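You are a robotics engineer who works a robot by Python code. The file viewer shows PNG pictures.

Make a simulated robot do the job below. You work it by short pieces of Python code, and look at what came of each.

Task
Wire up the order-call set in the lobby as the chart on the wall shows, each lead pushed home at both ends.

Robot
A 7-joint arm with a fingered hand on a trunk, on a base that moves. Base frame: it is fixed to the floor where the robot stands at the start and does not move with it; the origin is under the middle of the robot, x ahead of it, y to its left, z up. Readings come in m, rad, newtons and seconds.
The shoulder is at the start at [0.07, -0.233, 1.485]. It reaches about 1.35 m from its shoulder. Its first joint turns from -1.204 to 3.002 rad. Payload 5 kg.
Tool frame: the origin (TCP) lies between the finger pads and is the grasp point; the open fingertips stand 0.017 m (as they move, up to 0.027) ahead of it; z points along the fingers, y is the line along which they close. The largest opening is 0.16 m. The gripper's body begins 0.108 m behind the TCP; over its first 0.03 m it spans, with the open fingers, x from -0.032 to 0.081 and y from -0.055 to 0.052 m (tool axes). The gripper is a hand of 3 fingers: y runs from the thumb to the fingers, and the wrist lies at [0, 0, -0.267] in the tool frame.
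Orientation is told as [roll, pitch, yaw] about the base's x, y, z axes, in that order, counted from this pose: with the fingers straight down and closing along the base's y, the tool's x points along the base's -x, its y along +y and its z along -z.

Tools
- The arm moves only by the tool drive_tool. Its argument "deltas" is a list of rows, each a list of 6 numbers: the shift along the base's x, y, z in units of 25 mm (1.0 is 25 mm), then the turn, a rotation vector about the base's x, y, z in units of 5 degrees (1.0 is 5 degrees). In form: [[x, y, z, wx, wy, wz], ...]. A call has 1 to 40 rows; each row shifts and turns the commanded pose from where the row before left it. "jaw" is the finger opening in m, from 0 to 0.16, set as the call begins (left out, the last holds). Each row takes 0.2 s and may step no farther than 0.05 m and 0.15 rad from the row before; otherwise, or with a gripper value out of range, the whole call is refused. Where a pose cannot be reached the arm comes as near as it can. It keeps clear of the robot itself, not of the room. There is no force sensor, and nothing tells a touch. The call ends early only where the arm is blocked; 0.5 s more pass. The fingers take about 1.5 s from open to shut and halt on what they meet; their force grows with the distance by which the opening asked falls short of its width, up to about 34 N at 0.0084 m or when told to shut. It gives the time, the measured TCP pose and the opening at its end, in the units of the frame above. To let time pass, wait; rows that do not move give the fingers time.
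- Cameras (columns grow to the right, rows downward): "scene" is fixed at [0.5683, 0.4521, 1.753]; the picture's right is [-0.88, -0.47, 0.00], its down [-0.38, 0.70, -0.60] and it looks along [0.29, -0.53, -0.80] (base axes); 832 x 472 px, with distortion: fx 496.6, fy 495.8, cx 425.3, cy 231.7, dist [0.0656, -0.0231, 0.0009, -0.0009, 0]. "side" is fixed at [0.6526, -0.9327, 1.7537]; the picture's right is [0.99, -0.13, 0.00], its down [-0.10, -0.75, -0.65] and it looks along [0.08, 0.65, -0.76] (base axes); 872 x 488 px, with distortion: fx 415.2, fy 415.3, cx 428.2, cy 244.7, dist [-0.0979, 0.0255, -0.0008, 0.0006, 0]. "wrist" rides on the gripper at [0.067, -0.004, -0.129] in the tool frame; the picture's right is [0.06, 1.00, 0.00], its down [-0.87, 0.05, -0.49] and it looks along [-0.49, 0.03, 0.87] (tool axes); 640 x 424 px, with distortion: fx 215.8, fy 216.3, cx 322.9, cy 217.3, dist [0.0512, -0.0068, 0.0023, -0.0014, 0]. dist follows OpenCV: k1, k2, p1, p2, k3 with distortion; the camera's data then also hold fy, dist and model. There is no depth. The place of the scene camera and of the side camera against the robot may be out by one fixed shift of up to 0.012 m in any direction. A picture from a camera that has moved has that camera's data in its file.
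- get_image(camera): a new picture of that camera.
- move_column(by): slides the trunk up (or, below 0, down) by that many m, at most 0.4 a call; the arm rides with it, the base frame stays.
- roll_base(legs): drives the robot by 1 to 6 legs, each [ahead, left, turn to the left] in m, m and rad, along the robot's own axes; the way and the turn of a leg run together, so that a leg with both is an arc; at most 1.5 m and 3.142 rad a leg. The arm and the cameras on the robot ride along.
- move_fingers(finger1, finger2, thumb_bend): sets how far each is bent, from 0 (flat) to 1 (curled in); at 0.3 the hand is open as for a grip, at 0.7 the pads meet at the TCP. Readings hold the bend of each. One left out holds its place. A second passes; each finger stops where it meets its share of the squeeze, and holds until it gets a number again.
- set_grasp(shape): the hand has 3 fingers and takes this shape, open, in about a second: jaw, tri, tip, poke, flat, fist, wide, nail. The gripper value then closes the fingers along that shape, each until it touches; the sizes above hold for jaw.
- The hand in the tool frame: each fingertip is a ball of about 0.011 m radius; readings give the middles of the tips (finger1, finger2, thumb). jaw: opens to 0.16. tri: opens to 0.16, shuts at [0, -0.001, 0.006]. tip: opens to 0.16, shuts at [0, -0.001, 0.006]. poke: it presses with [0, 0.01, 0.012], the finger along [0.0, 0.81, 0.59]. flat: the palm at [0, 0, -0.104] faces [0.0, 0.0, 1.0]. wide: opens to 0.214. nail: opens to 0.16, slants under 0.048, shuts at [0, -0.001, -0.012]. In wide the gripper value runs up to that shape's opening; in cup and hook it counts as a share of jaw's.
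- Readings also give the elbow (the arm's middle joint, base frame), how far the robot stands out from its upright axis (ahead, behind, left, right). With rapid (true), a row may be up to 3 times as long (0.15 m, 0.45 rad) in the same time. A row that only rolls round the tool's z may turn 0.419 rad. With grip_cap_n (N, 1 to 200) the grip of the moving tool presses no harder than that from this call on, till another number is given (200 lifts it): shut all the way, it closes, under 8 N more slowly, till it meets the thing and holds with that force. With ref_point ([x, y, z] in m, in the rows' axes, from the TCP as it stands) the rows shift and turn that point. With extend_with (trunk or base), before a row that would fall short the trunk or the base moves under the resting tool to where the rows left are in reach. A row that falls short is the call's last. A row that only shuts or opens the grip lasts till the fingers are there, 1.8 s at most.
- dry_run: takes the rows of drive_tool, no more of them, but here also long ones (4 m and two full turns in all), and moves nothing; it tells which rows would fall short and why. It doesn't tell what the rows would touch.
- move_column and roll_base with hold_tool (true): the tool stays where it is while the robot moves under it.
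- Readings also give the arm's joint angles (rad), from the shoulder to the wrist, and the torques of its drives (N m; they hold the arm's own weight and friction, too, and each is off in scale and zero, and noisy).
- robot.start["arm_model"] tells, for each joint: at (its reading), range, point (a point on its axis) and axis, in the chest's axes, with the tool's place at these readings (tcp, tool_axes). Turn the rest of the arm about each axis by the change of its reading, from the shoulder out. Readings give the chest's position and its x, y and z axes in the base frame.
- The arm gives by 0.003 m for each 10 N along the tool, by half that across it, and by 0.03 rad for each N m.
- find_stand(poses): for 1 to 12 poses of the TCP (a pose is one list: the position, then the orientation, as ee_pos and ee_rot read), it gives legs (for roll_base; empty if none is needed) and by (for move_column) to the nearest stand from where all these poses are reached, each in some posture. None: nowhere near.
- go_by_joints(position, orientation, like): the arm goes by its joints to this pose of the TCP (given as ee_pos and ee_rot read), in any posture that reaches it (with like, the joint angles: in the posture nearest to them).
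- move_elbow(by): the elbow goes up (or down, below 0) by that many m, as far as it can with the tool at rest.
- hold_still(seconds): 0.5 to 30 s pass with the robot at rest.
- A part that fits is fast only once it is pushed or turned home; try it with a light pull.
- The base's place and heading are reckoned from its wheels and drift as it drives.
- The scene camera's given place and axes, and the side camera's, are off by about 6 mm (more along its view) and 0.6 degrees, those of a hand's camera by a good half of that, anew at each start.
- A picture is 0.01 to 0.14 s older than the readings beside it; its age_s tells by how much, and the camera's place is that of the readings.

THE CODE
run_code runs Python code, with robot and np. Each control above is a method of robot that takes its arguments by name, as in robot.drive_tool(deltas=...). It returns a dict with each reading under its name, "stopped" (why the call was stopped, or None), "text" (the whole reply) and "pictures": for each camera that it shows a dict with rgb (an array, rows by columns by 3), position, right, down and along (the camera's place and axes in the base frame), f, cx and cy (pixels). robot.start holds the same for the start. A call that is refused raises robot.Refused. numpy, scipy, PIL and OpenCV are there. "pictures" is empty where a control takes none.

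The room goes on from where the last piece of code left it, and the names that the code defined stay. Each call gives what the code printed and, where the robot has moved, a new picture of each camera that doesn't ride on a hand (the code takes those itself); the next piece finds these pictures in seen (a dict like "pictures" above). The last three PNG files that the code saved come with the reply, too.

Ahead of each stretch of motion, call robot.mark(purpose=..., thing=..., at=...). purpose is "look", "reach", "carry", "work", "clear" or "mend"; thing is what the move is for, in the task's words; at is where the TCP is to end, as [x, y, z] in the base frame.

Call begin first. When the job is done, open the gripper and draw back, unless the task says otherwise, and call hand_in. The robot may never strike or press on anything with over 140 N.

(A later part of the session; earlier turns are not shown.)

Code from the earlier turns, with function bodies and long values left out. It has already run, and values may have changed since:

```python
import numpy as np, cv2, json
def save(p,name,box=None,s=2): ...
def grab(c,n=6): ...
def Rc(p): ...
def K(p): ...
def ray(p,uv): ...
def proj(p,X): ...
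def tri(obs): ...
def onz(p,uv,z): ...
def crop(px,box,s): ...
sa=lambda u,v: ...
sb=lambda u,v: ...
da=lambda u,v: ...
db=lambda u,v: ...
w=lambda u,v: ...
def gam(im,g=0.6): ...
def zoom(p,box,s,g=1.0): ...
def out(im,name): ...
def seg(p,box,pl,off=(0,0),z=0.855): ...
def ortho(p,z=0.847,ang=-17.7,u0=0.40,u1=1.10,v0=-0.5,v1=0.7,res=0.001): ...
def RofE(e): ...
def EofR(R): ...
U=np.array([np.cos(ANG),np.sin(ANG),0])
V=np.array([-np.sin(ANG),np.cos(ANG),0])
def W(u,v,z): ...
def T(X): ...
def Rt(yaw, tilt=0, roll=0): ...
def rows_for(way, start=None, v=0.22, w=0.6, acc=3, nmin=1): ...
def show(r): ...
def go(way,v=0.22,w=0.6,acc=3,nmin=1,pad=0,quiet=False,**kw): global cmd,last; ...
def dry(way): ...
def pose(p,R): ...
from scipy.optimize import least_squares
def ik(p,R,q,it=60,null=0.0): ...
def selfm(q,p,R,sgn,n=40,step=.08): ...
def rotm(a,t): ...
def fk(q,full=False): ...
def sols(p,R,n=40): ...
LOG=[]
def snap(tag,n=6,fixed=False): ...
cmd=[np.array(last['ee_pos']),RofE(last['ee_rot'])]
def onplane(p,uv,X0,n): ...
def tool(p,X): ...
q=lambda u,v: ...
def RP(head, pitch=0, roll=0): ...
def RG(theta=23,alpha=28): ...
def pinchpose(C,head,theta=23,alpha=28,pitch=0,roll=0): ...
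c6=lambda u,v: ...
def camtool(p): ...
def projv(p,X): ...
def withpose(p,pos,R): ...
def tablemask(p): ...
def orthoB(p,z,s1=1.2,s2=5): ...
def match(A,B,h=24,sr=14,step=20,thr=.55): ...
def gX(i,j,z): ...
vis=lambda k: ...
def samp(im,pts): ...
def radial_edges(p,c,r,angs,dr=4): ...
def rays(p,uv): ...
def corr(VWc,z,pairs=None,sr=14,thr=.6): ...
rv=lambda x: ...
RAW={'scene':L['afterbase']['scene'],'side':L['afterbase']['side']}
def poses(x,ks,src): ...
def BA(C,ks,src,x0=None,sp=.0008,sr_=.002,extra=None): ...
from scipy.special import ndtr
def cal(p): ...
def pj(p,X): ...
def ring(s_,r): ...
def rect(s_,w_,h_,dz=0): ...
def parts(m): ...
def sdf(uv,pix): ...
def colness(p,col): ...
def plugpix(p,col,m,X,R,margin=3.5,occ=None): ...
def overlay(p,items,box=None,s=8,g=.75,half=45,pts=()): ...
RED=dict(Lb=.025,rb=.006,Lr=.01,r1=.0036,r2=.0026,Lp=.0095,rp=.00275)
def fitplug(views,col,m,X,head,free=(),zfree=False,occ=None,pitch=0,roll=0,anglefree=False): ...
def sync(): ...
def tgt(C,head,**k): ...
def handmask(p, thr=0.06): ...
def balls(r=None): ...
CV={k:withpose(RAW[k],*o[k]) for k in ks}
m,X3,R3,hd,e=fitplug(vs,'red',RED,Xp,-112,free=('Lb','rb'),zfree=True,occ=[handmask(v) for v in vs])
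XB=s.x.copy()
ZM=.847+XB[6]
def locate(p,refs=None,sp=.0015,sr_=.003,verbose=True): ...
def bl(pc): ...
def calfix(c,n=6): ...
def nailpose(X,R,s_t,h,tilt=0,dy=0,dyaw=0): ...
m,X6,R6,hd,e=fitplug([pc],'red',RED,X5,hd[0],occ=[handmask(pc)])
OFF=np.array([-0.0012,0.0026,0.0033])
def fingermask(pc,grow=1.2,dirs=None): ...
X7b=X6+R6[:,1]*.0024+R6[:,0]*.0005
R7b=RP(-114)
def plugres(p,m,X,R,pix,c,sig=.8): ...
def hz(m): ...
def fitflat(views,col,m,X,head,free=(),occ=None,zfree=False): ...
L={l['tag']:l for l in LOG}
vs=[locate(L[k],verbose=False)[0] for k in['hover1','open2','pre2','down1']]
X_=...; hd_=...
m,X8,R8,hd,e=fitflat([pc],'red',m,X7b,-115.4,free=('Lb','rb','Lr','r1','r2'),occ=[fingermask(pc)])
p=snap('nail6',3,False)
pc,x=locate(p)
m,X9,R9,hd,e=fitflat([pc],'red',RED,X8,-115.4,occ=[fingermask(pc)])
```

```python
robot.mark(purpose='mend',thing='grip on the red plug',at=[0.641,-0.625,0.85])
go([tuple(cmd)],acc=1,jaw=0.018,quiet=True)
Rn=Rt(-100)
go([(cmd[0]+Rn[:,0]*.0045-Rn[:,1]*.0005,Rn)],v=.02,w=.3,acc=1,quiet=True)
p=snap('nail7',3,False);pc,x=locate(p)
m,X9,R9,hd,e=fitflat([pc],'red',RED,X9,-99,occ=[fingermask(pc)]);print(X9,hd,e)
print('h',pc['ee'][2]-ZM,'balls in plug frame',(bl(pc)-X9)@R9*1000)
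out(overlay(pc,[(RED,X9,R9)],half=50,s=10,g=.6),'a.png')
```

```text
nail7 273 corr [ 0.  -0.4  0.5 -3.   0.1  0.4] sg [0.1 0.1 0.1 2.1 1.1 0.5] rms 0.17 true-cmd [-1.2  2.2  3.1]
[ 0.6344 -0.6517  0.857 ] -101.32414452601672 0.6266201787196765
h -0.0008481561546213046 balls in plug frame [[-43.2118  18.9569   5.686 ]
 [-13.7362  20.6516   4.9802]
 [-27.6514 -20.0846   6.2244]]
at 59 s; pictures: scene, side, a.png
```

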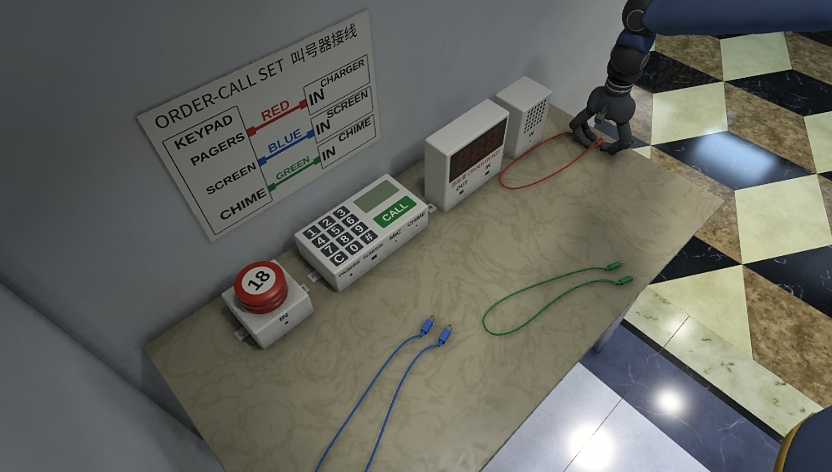

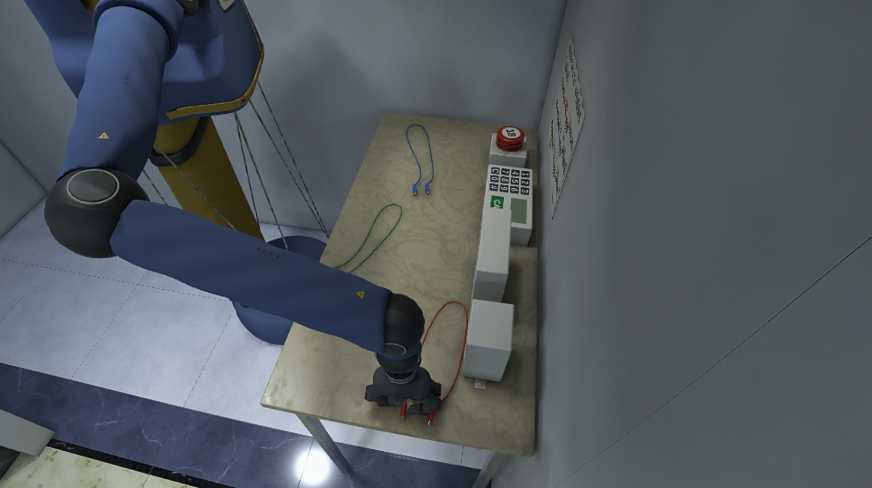

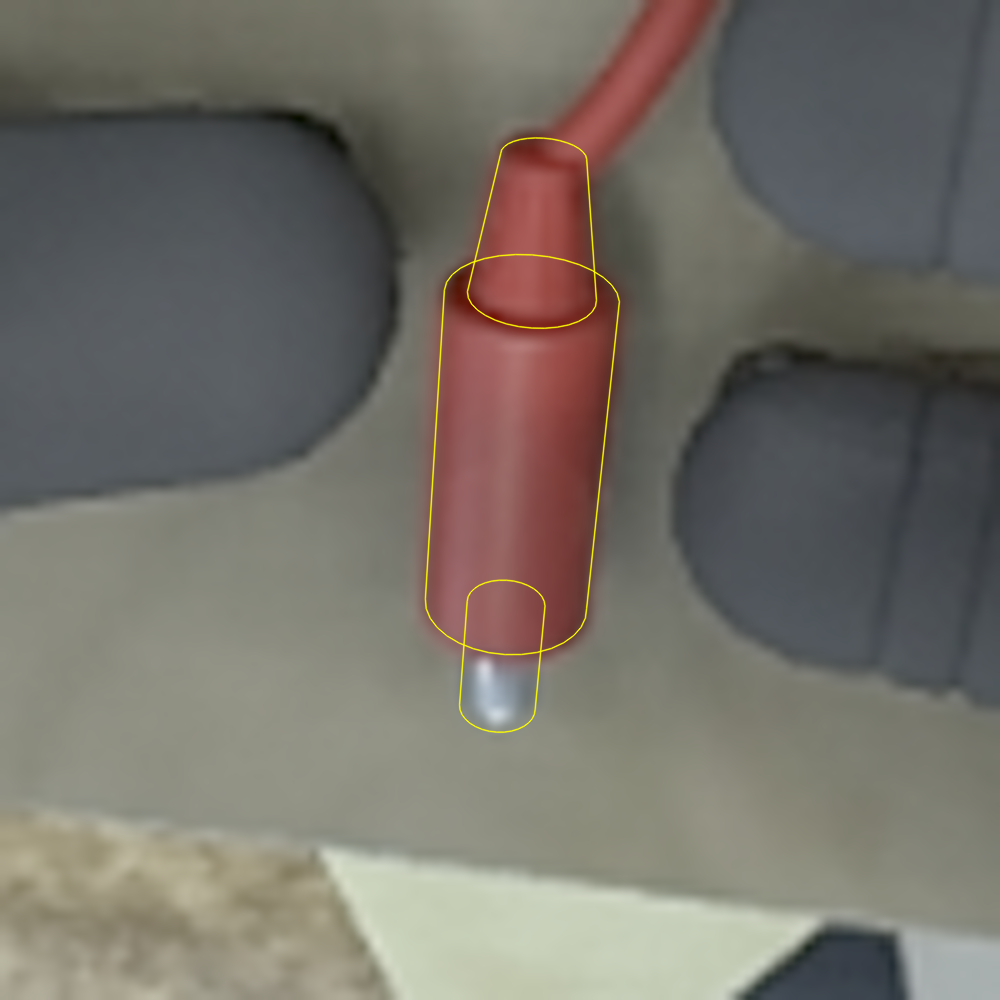

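```python
robot.mark(purpose='reach',thing='red lead, first plug',at=[0.640,-0.626,0.85])
go([(cmd[0]+R9[:,0]*.001,cmd[1])],acc=1,nmin=1,pad=4,jaw=0.002,grip_cap_n=8)
p=snap('nail8',3,False);pc,x=locate(p)
m,X9,R9,hd,e=fitflat([pc],'red',RED,X9,-101,occ=[fingermask(pc)]);print(X9,hd,e)
print('h',pc['ee'][2]-ZM,'balls in plug frame',(bl(pc)-X9)@R9*1000)
im1=overlay(pc,[(RED,X9,R9)],box=(275,170,365,270),s=7,g=.6)
out(im1,'a.png')
```

```text
t 60.2 stop None pos [ 0.6412 -0.6257  0.8494] uvz [ 0.8011 -0.4011  0.8494] rot [  -0.23    0.17 -100.38] 
  err mm(uvz) [-0.7  1.8  2. ] deg [ 0.21  0.2  -0.38] gap 0.0045 bend [0.75, 0.72, 0.58] 
  tips [[0.0156, 0.0061, -0.0119], [-0.0146, 0.015, -0.0118], [0.0, -0.0176, -0.0133]] 
  q [0.325, 1.426, -0.73, 1.302, -1.148, -0.031, 1.55] tau [18.29, 46.17, 12.24, -1.46, 0.09, -0.15, -0.29]
nail8 310 corr [-1.   0.6  1.3 -1.6 -0.9 -0.9] sg [0.1 0.1 0.1 1.9 1.1 0.5] rms 0.18 true-cmd [-1.1  2.5  3.3]
[ 0.6385 -0.6533  0.857 ] -84.0292326006864 1.1706935827347333
h -0.0005978056119666508 balls in plug frame [[-41.0718  14.8904   5.6101]
 [ -9.588   14.8987   5.4356]
 [-32.7968 -12.2473   7.0524]]
at 60 s; pictures: scene, side, a.png
```

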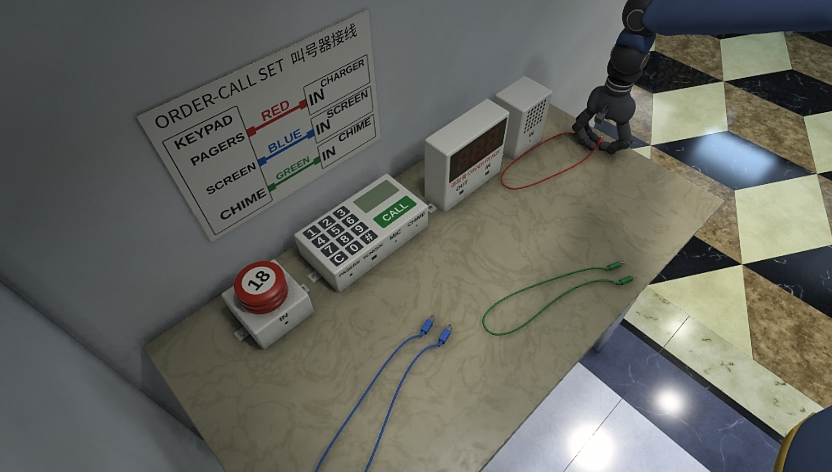

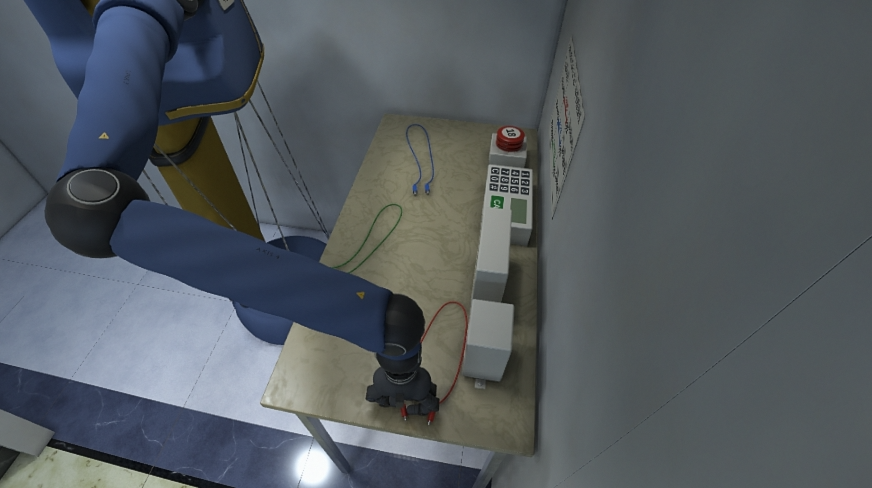

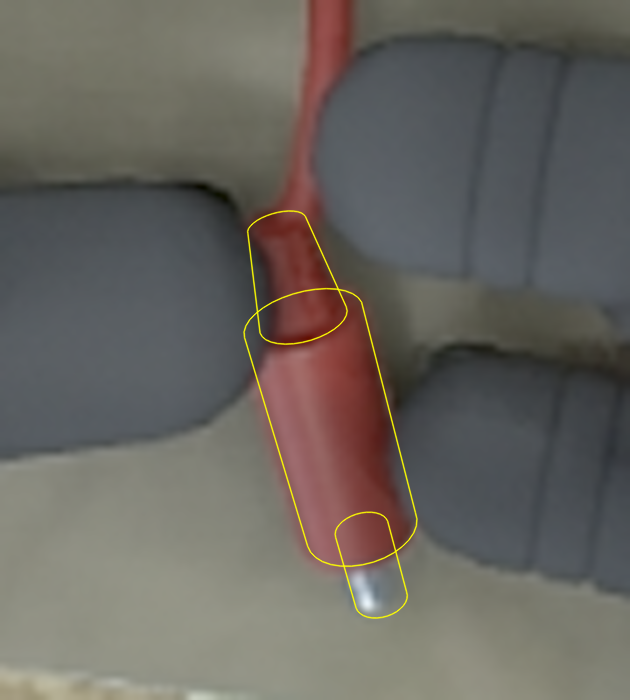

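```python
pa=p
last=robot.hold_still(seconds=1.5);show(last)
p=snap('nail9',3,False)
out(np.hstack([zoom(pa,(275,150,365,270),7,.6),zoom(p,(275,150,365,270),7,.6)]),'a.png')
```

```text
t 61.7 stop None pos [ 0.6412 -0.6257  0.8493] uvz [ 0.8011 -0.4011  0.8493] rot [  -0.23    0.17 -100.38] 
  err mm(uvz) [-0.7  1.8  1.9] deg [ 0.21  0.2  -0.38] gap 0.0025 bend [0.75, 0.73, 0.59] 
  tips [[0.0156, 0.0061, -0.0119], [-0.0148, 0.0142, -0.012], [0.0, -0.0156, -0.013]] 
  q [0.325, 1.426, -0.731, 1.302, -1.148, -0.033, 1.55] tau [18.04, 46.21, 12.43, -0.98, -0.05, -0.37, -0.24]
at 63 s; pictures: scene, side, a.png
```

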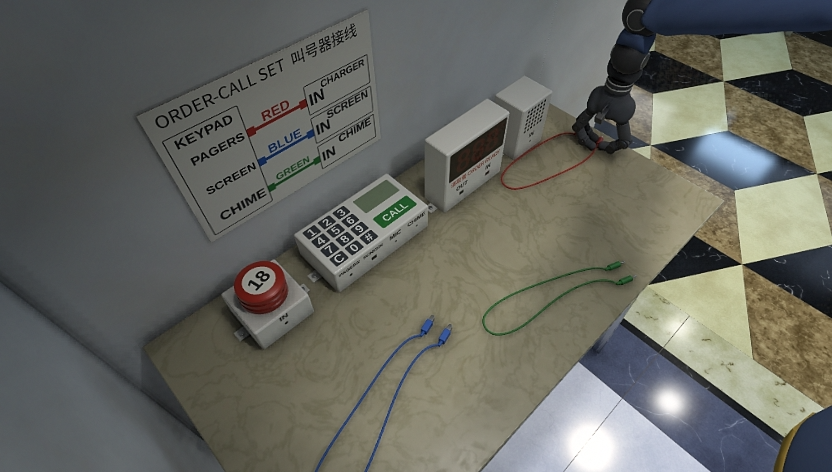

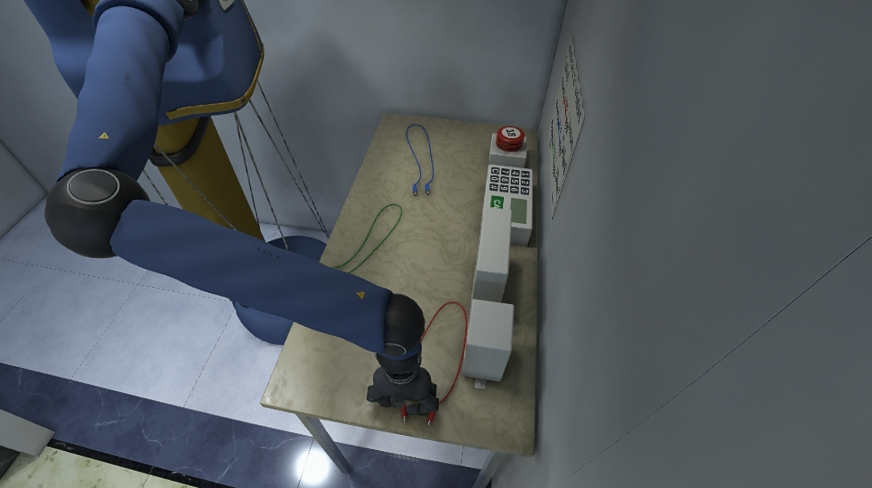

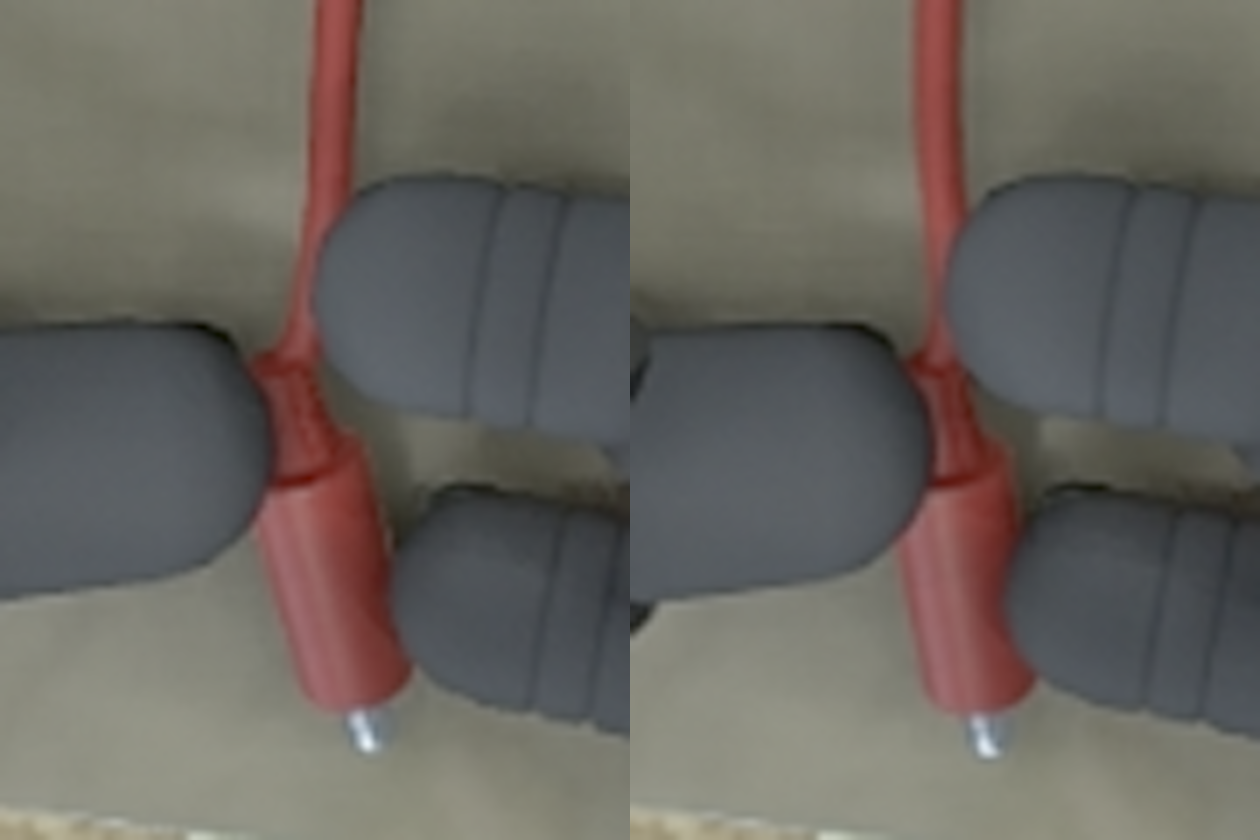

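```python
robot.mark(purpose='carry',thing='red lead, first plug',at=[0.641,-0.626,0.865])
go([tuple(cmd)],acc=1,pad=2,jaw=0.0,grip_cap_n=14)
pa=snap('nail10',3,False)
go([(cmd[0]+[0,0,.014],cmd[1])],v=.025,acc=2)
p=snap('nail11',3,False)
out(np.hstack([zoom(pa,(275,150,365,270),7,.6),zoom(p,(275,150,365,270),7,.6)]),'a.png')
out(zoom(grab('side'),(360,360,460,440),12,.5),'b.png')
```

```text
t 64.1 stop None pos [ 0.6412 -0.6256  0.8492] uvz [ 0.801  -0.401   0.8492] rot [  -0.23    0.17 -100.38] 
  err mm(uvz) [-0.7  1.8  1.8] deg [ 0.21  0.2  -0.38] gap 0.0012 bend [0.76, 0.73, 0.6] 
  tips [[0.0156, 0.0061, -0.0119], [-0.015, 0.0125, -0.0122], [-0.0002, -0.015, -0.0131]] 
  q [0.325, 1.426, -0.731, 1.302, -1.148, -0.033, 1.55] tau [17.77, 46.75, 12.17, -0.75, -0.19, -0.3, -0.24]
t 66.3 stop None pos [ 0.6402 -0.6257  0.8631] uvz [ 0.8001 -0.4014  0.8631] rot [  -0.23    0.17 -100.38] 
  err mm(uvz) [-1.6  1.5  1.7] deg [ 0.21  0.2  -0.38] gap 0.001 bend [0.76, 0.73, 0.6] 
  tips [[0.0155, 0.0048, -0.0115], [-0.015, 0.0125, -0.0122], [-0.0002, -0.015, -0.0131]] 
  q [0.326, 1.443, -0.724, 1.321, -1.159, -0.026, 1.562] tau [19.26, 46.43, 12.98, -1.5, -0.16, -0.11, -0.29]
at 66 s; pictures: scene, side, a.png, b.png
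```

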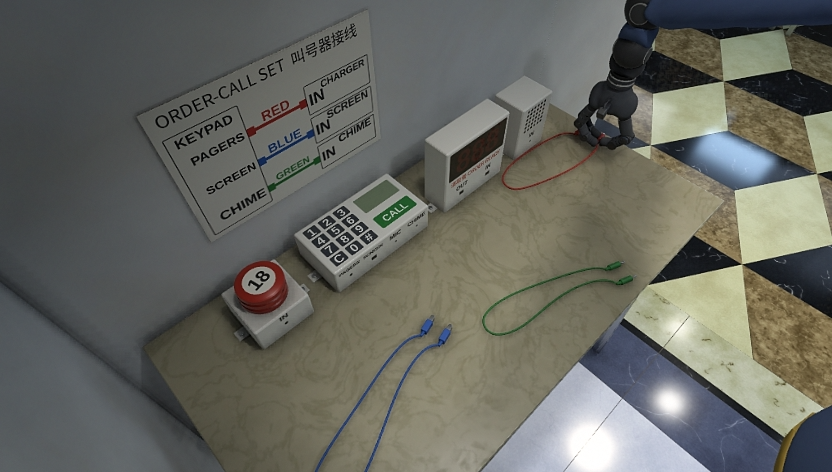

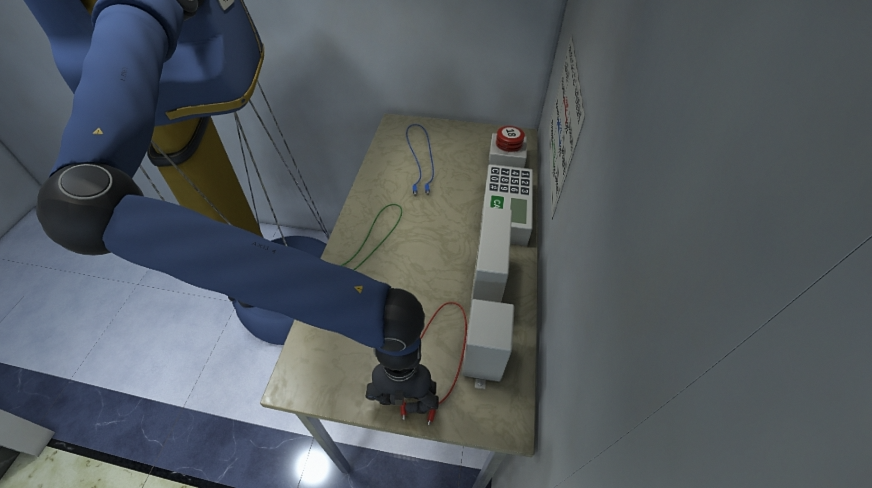

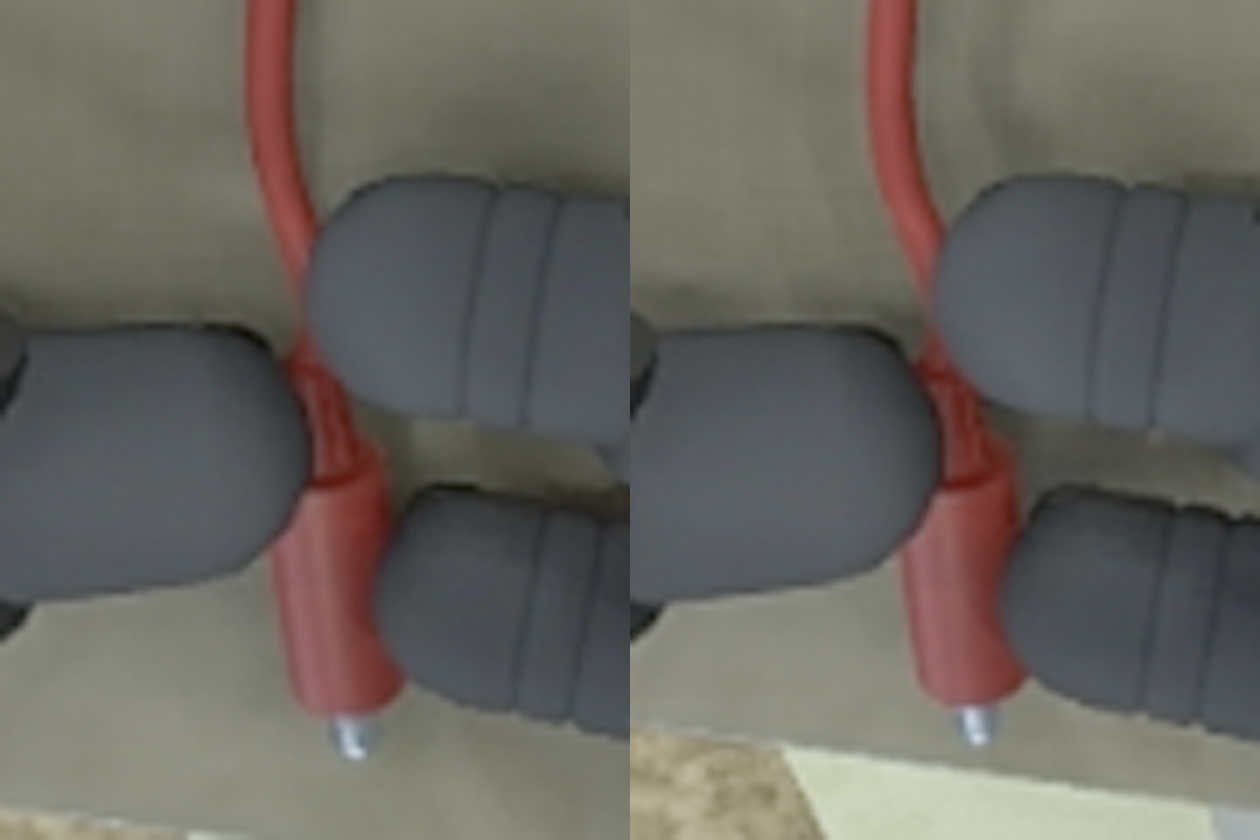

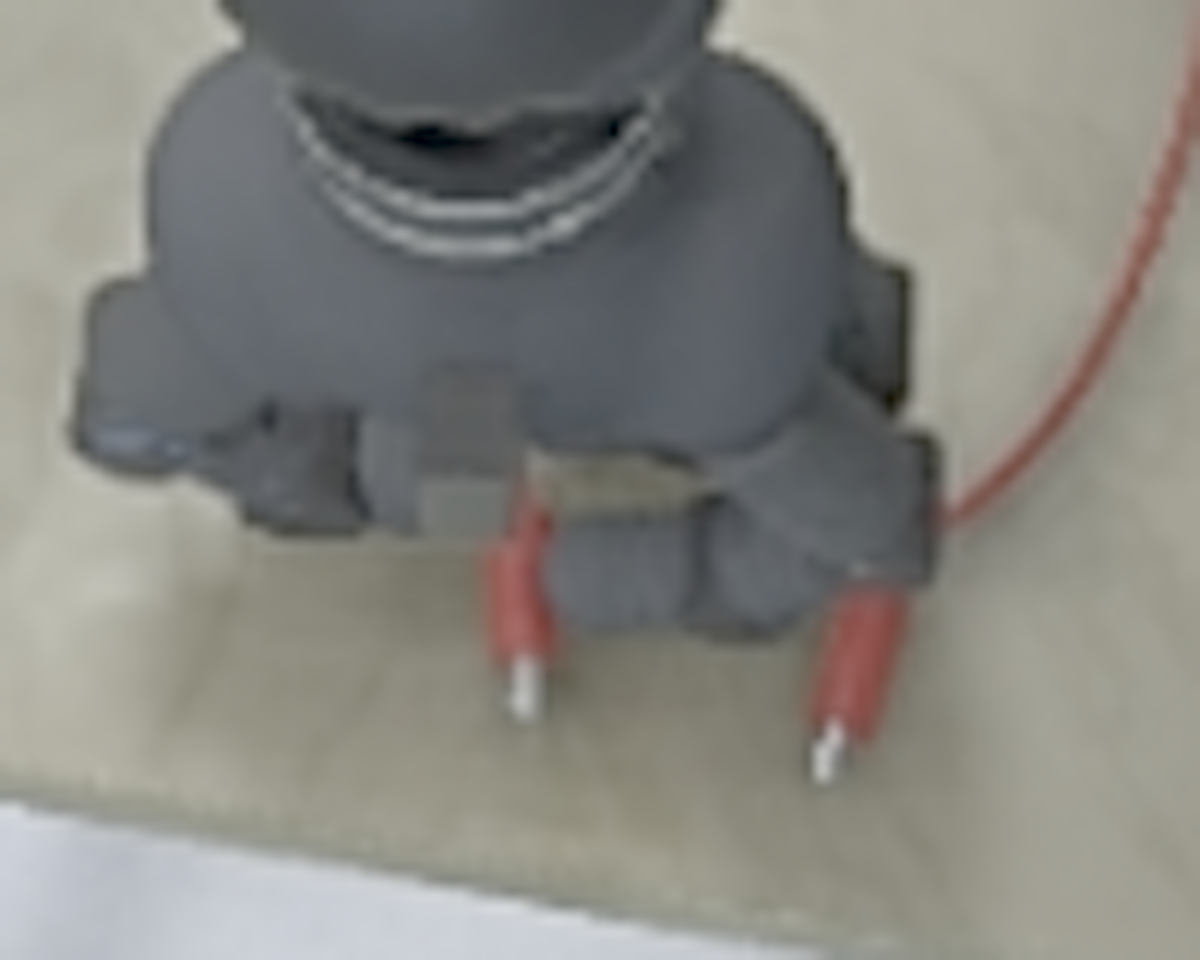

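```python
def fitfree(views,col,m,X,ang,occ,prior=None,sa=(30,10,10)):
    x=np.r_[X,ang];x0=x.copy()
    for it in range(3):
        D=[plugpix(p,col,m,x[:3],RP(*x[3:]),occ=occ[i]) for i,p in enumerate(views)]
        def f(x):
            r=[plugres(p,m,x[:3],RP(*x[3:]),*d)/.15 for p,d in zip(views,D)]+[(x[3:]-x0[3:])/np.array(sa)]
            if prior: r.append(prior(x))
            return np.concatenate(r)
        r=least_squares(f,x,x_scale=np.r_[.001,.001,.001,1,1,1]);x=r.x
    return x[:3],RP(*x[3:]),x[3:],np.sqrt(np.mean(r.fun**2)),np.sqrt(np.diag(np.linalg.inv(r.jac.T@r.jac)))
pc,x=locate(p);sdc=calfix('side',10)
def darkmask(v,col='red',t=.07,lum=100):
    im=cv2.GaussianBlur(v['f32'],(0,0),.5);return (im[...,2]>=im[...,0]-1)&(im.mean(2)<lum)&(colness(v,col)<t)
so=cv2.dilate(darkmask(sdc).astype(np.uint8),np.ones((3,3)))>0
Xi=X9+[-.001,0,.012]
for vs,oc in(([pc],[fingermask(pc)]),([pc,sdc],[fingermask(pc),so])):
    Xh,Rh,an,e,sg=fitfree(vs,'red',RED,Xi,[-95,-5,0],oc)
    print(Xh,an,e,sg,'\n in tool: front',tool(pc,Xh)*1000,'tip',tool(pc,Xh+Rh[:,0]*RED['Lp'])*1000)
out(np.hstack([overlay(pc,[(RED,Xh,Rh)],half=40,s=8,g=.6),overlay(sdc,[(RED,Xh,Rh)],half=20,s=16,g=.6)]),'a.png')
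scc=CV['scene']
bot=[sa(318,993),sa(568,803),sa(697,710),sa(1138,378),sb(228,760),sb(500,560),sb(570,497),sb(700,405)]
B=np.array([T(onz(scc,b,ZM)) for b in bot]);print(B);print(np.polyfit(B[:,1],B[:,0],1))
print('chime corner (wrist)',T(onz(CV['open2'],w(1125,259),ZM)),T(onz(CV['pre1'],w(1074,296),ZM)))
SOCK={'charger':sa(432,864),'pagers':sa(756,622),'kscreen':sa(871,538),'mic':sa(979,455),'kchime':sa(1083,378),'out':sb(306,660),'screen':sb(435,565),'chime':sb(650,404)}
cf=np.polyfit(B[:,1],B[:,0],1)
for k,uv in SOCK.items(): print(k,T(onplane(scc,uv,W(cf[1],0,0),U-cf[0]*V)))
```

```text
nail11 394 corr [-0.3  0.5  1.4 -1.6  0.1 -1.1] sg [0.1 0.1 0.1 1.8 0.9 0.4] rms 0.15 true-cmd [-1.4  2.3  3.1]
[ 0.6369 -0.6524  0.8707] [-91.499   -7.4613   1.3482] 1.0649620778652402 [0.0002 0.0008 0.001  0.3188 1.4037 6.267 ] 
 in tool: front [-27.2267   1.9993  -6.2254] tip [-36.3375   3.4374  -5.0357]
[ 0.6367 -0.6533  0.8692] [-91.8823  -7.1472  -0.3289] 1.1724484054468287 [0.0001 0.0002 0.0003 0.2856 1.004  5.3484] 
 in tool: front [-28.2137   1.9421  -4.7404] tip [-37.3402   3.3201  -3.6011]
[[ 0.911   0.5288  0.8513]
 [ 0.9122  0.4129  0.8513]
 [ 0.911   0.3491  0.8513]
 [ 0.912   0.0955  0.8513]
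 [ 0.9124  0.0368  0.8513]
 [ 0.911  -0.1537  0.8513]
 [ 0.916  -0.2131  0.8513]
 [ 0.9136 -0.3147  0.8513]]
[-0.0033  0.9127]
chime corner (wrist) [ 0.9169 -0.3147  0.8513] [ 0.9176 -0.3155  0.8513]
charger [0.9111 0.4709 0.8785]
pagers [0.9117 0.3135 0.8795]
kscreen [0.9119 0.2519 0.8787]
mic [0.9121 0.1908 0.8806]
kchime [0.9123 0.1291 0.8805]
out [ 0.9128 -0.0136  0.8824]
screen [ 0.9131 -0.1034  0.8818]
chime [ 0.9136 -0.2654  0.8829]
at 66 s; pictures: a.png
```

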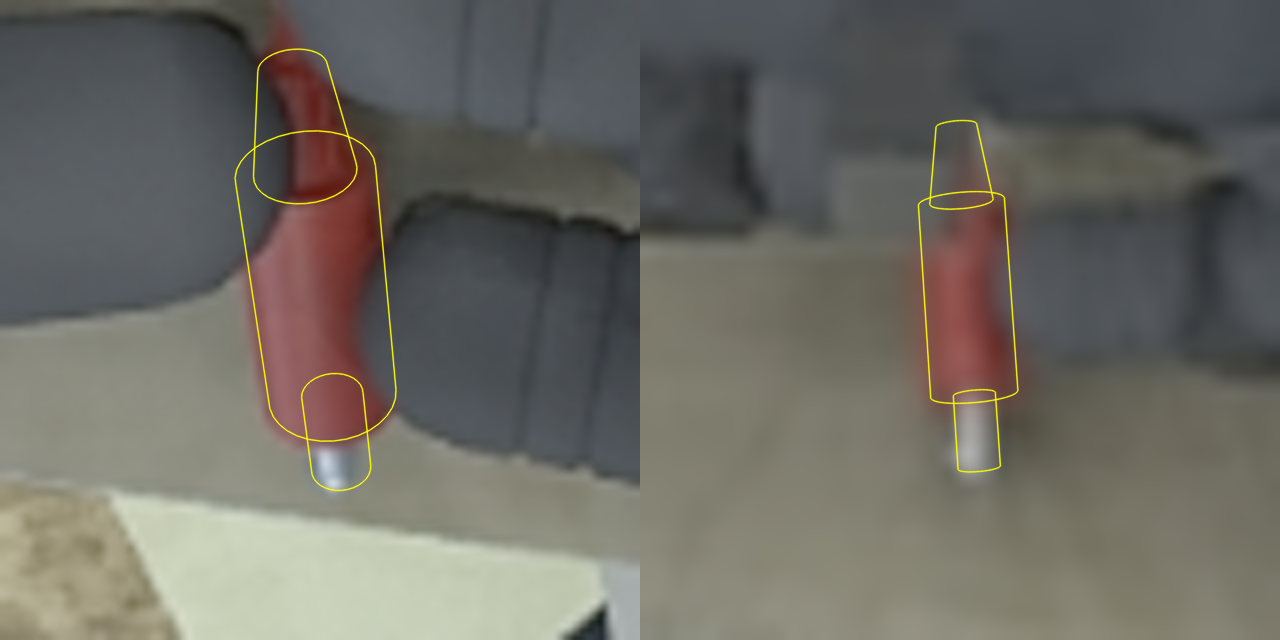

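```python
robot.mark(purpose='carry',thing='red lead to the charger IN',at=[float(a) for a in W(.875,.475,.876)])
way=[(W(.795,-.37,.915)-OFF,Rt(-95,1)),(W(.78,.0,.93)-OFF,Rt(-60,3)),(W(.785,.40,.915)-OFF,Rt(-28,5)),(W(.815,.474,.895)-OFF,Rt(-24,5))]
print(dry(way))
go(way,v=.17,w=.5,acc=4)
p=snap('chg1',6,True);pc,x=locate(p)
out(zoom(p,(0,0,640,424),2,.7),'a.png')
out(np.hstack([zoom(LOG[-2],(275,150,365,270),7,.6),zoom(p,(275,150,365,270),7,.6)]),'b.png')
```

```text
every row is in reach
fingertips at the last pose, as now bent (base frame): [[0.908, 0.215, 0.903], [0.938, 0.21, 0.907], [0.913, 0.191, 0.906]]
t 72.8 stop None pos [0.9217 0.2049 0.8945] uvz [0.8158 0.4754 0.8945] rot [  0.    -4.58 -24.18] 
  err mm(uvz) [-1.2  3.5  2.8] deg [ 0.17  0.38 -0.18] gap 0.0 bend [0.76, 0.73, 0.6] 
  tips [[0.0155, 0.0048, -0.0115], [-0.0152, 0.0118, -0.0108], [0.0, -0.0146, -0.0131]] 
  q [1.424, 0.408, -1.838, 1.573, -1.246, -0.223, 1.581] tau [56.18, 1.17, 14.24, 0.4, -0.28, -0.18, -0.25]
no matches
at 73 s; pictures: scene, side, a.png, b.png
```

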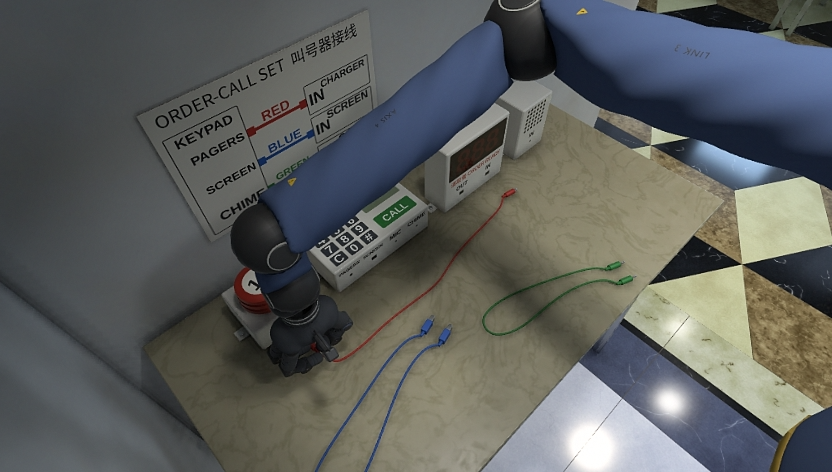

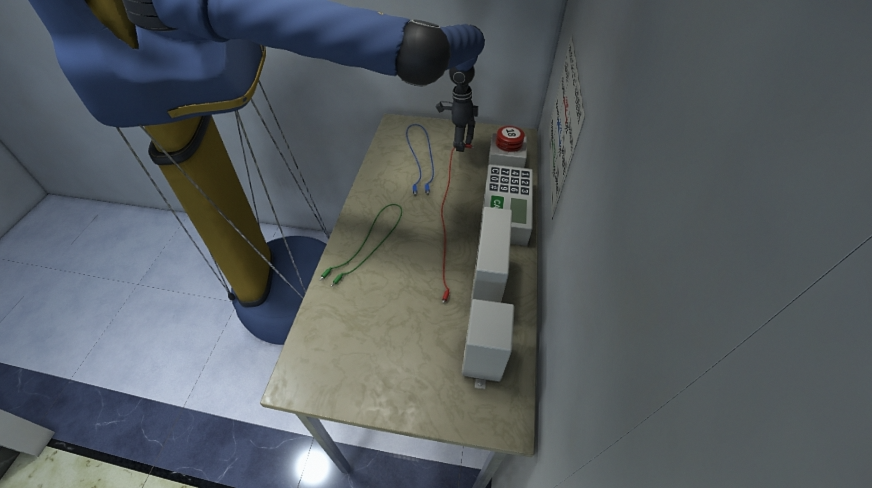

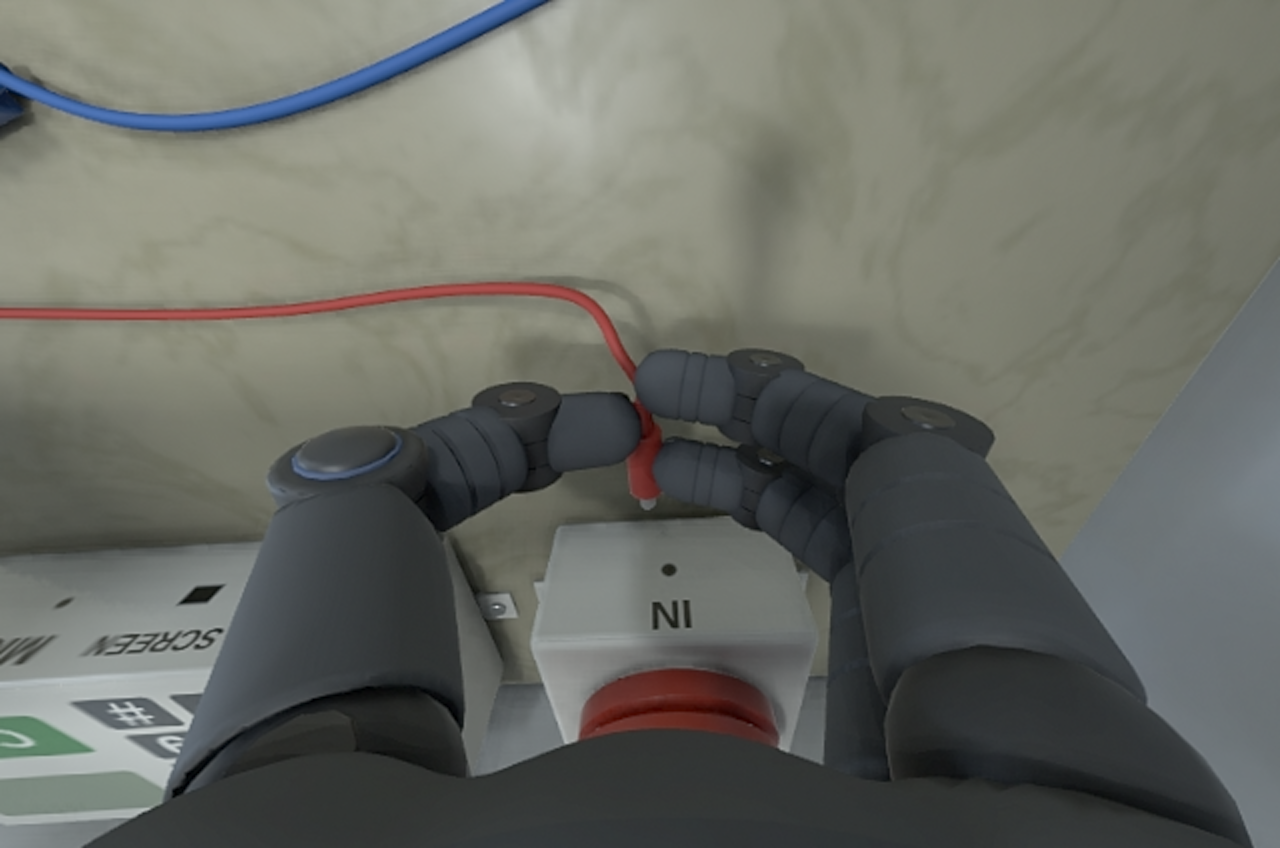

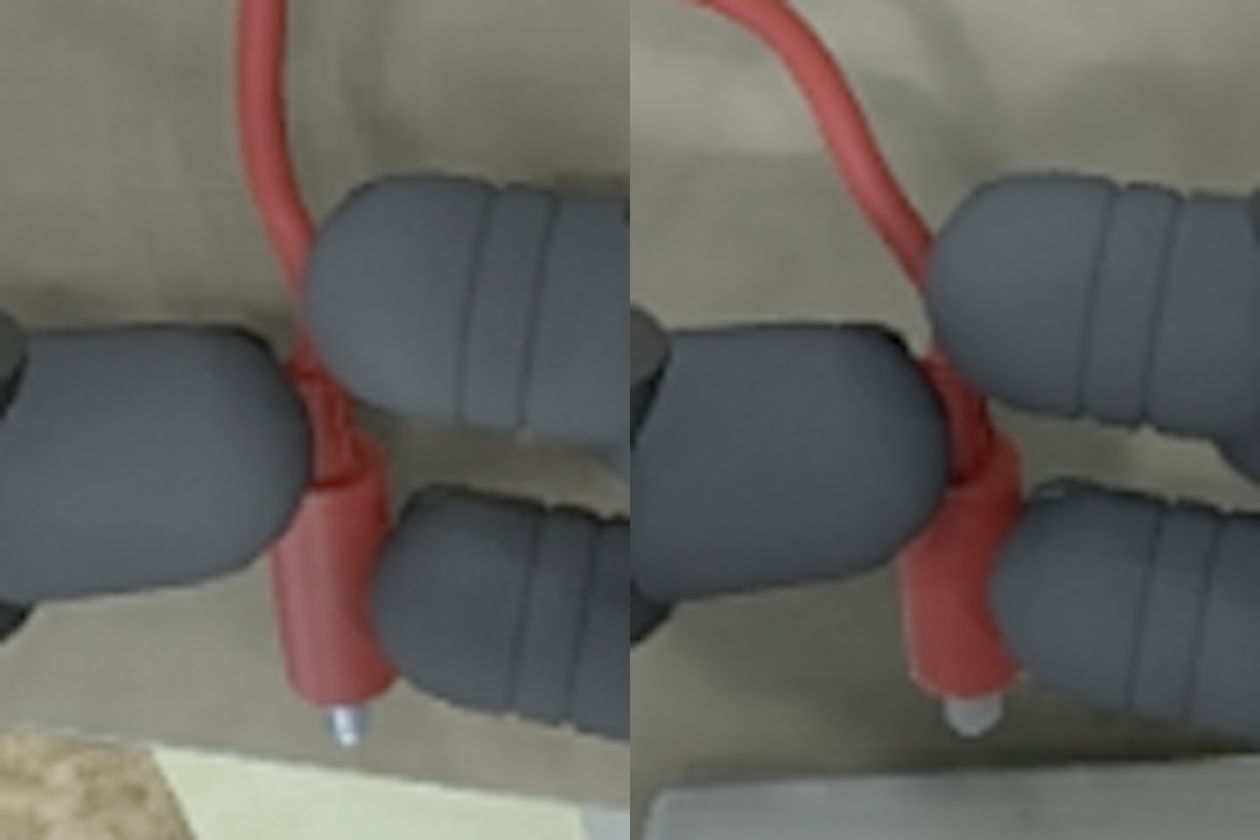

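```python
L={l['tag']:l for l in LOG}
for k in ['nail1','nail11','chg1']: RAW[k]=L[k]
ks=list(RAW);x0=np.r_[XB,np.zeros(18)]
for it,sr in enumerate([14,5]):
    o,tc,Rcam=poses(x0,ks,'ee');VWc={k:withpose(RAW[k],*o[k]) for k in ks}
    C=corr(VWc,.847+x0[6],sr=sr,thr=.6,pairs=lambda a,b:a in('scene','side','afterbase','hover1'))
    s,sg=BA(C,ks,'ee',x0,sp=.001);x0=s.x
print([(a,b,len(c)) for a,b,c,d in C if b in('chg1',)])
print('cost',round(s.cost,1),len(s.fun),'he',(s.x[:6]*1000).round(1),'sg',(sg[:7]*1000).round(1),'z',.847+s.x[6],'rad',s.x[7:9]*1000)
for i,k in enumerate(ks): print('  ',k,(s.x[9+6*i:15+6*i]*1000).round(1))
out(zoom(p['side'],(435,115,505,170),16,.6),'a.png')
out(zoom(p['scene'],(255,300,355,385),11,.6),'b.png')
out(zoom(p,(260,220,420,330),8,.8),'c.png')
```

```text
[('scene', 'chg1', 111), ('side', 'chg1', 27)]
cost 441.2 4360 he [-2.2 -0.9 -1.6 -6.  -2.6  4.7] sg [0.3 0.3 0.4 1.1 1.1 1.1 0.6] z 0.8494142971914251 rad [-0.0212  0.2215]
   scene [-5.5 -9.3  0.6 -6.3 -3.1  7.5]
   side [-3.2 -7.7  1.8 -8.9 -1.3 -2. ]
   afterbase [ 0.7  0.6  0.5  2.   0.1 -0.7]
   hover1 [ 0.   0.4  0.1  1.5 -1.5 -1.1]
   pre1 [-0.4 -0.2 -0.2 -0.2 -1.7  0.4]
   open2 [ 0.1 -0.1 -0.8 -0.7 -1.5  0.7]
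   pre2 [-1.  -0.2  0.2  0.3  0.4  0.7]
   down1 [ 0.5 -0.2 -1.1 -0.1  0.9 -1.2]
   nail1 [ 0.7  0.2  0.7  0.4 -0.1  0.9]
   nail11 [-0.4  0.3  0.5 -1.5 -0.5 -1. ]
   chg1 [-0.3 -0.9 -0.1 -1.3 -0.5  0.8]
at 73 s; pictures: a.png, b.png, c.png
```

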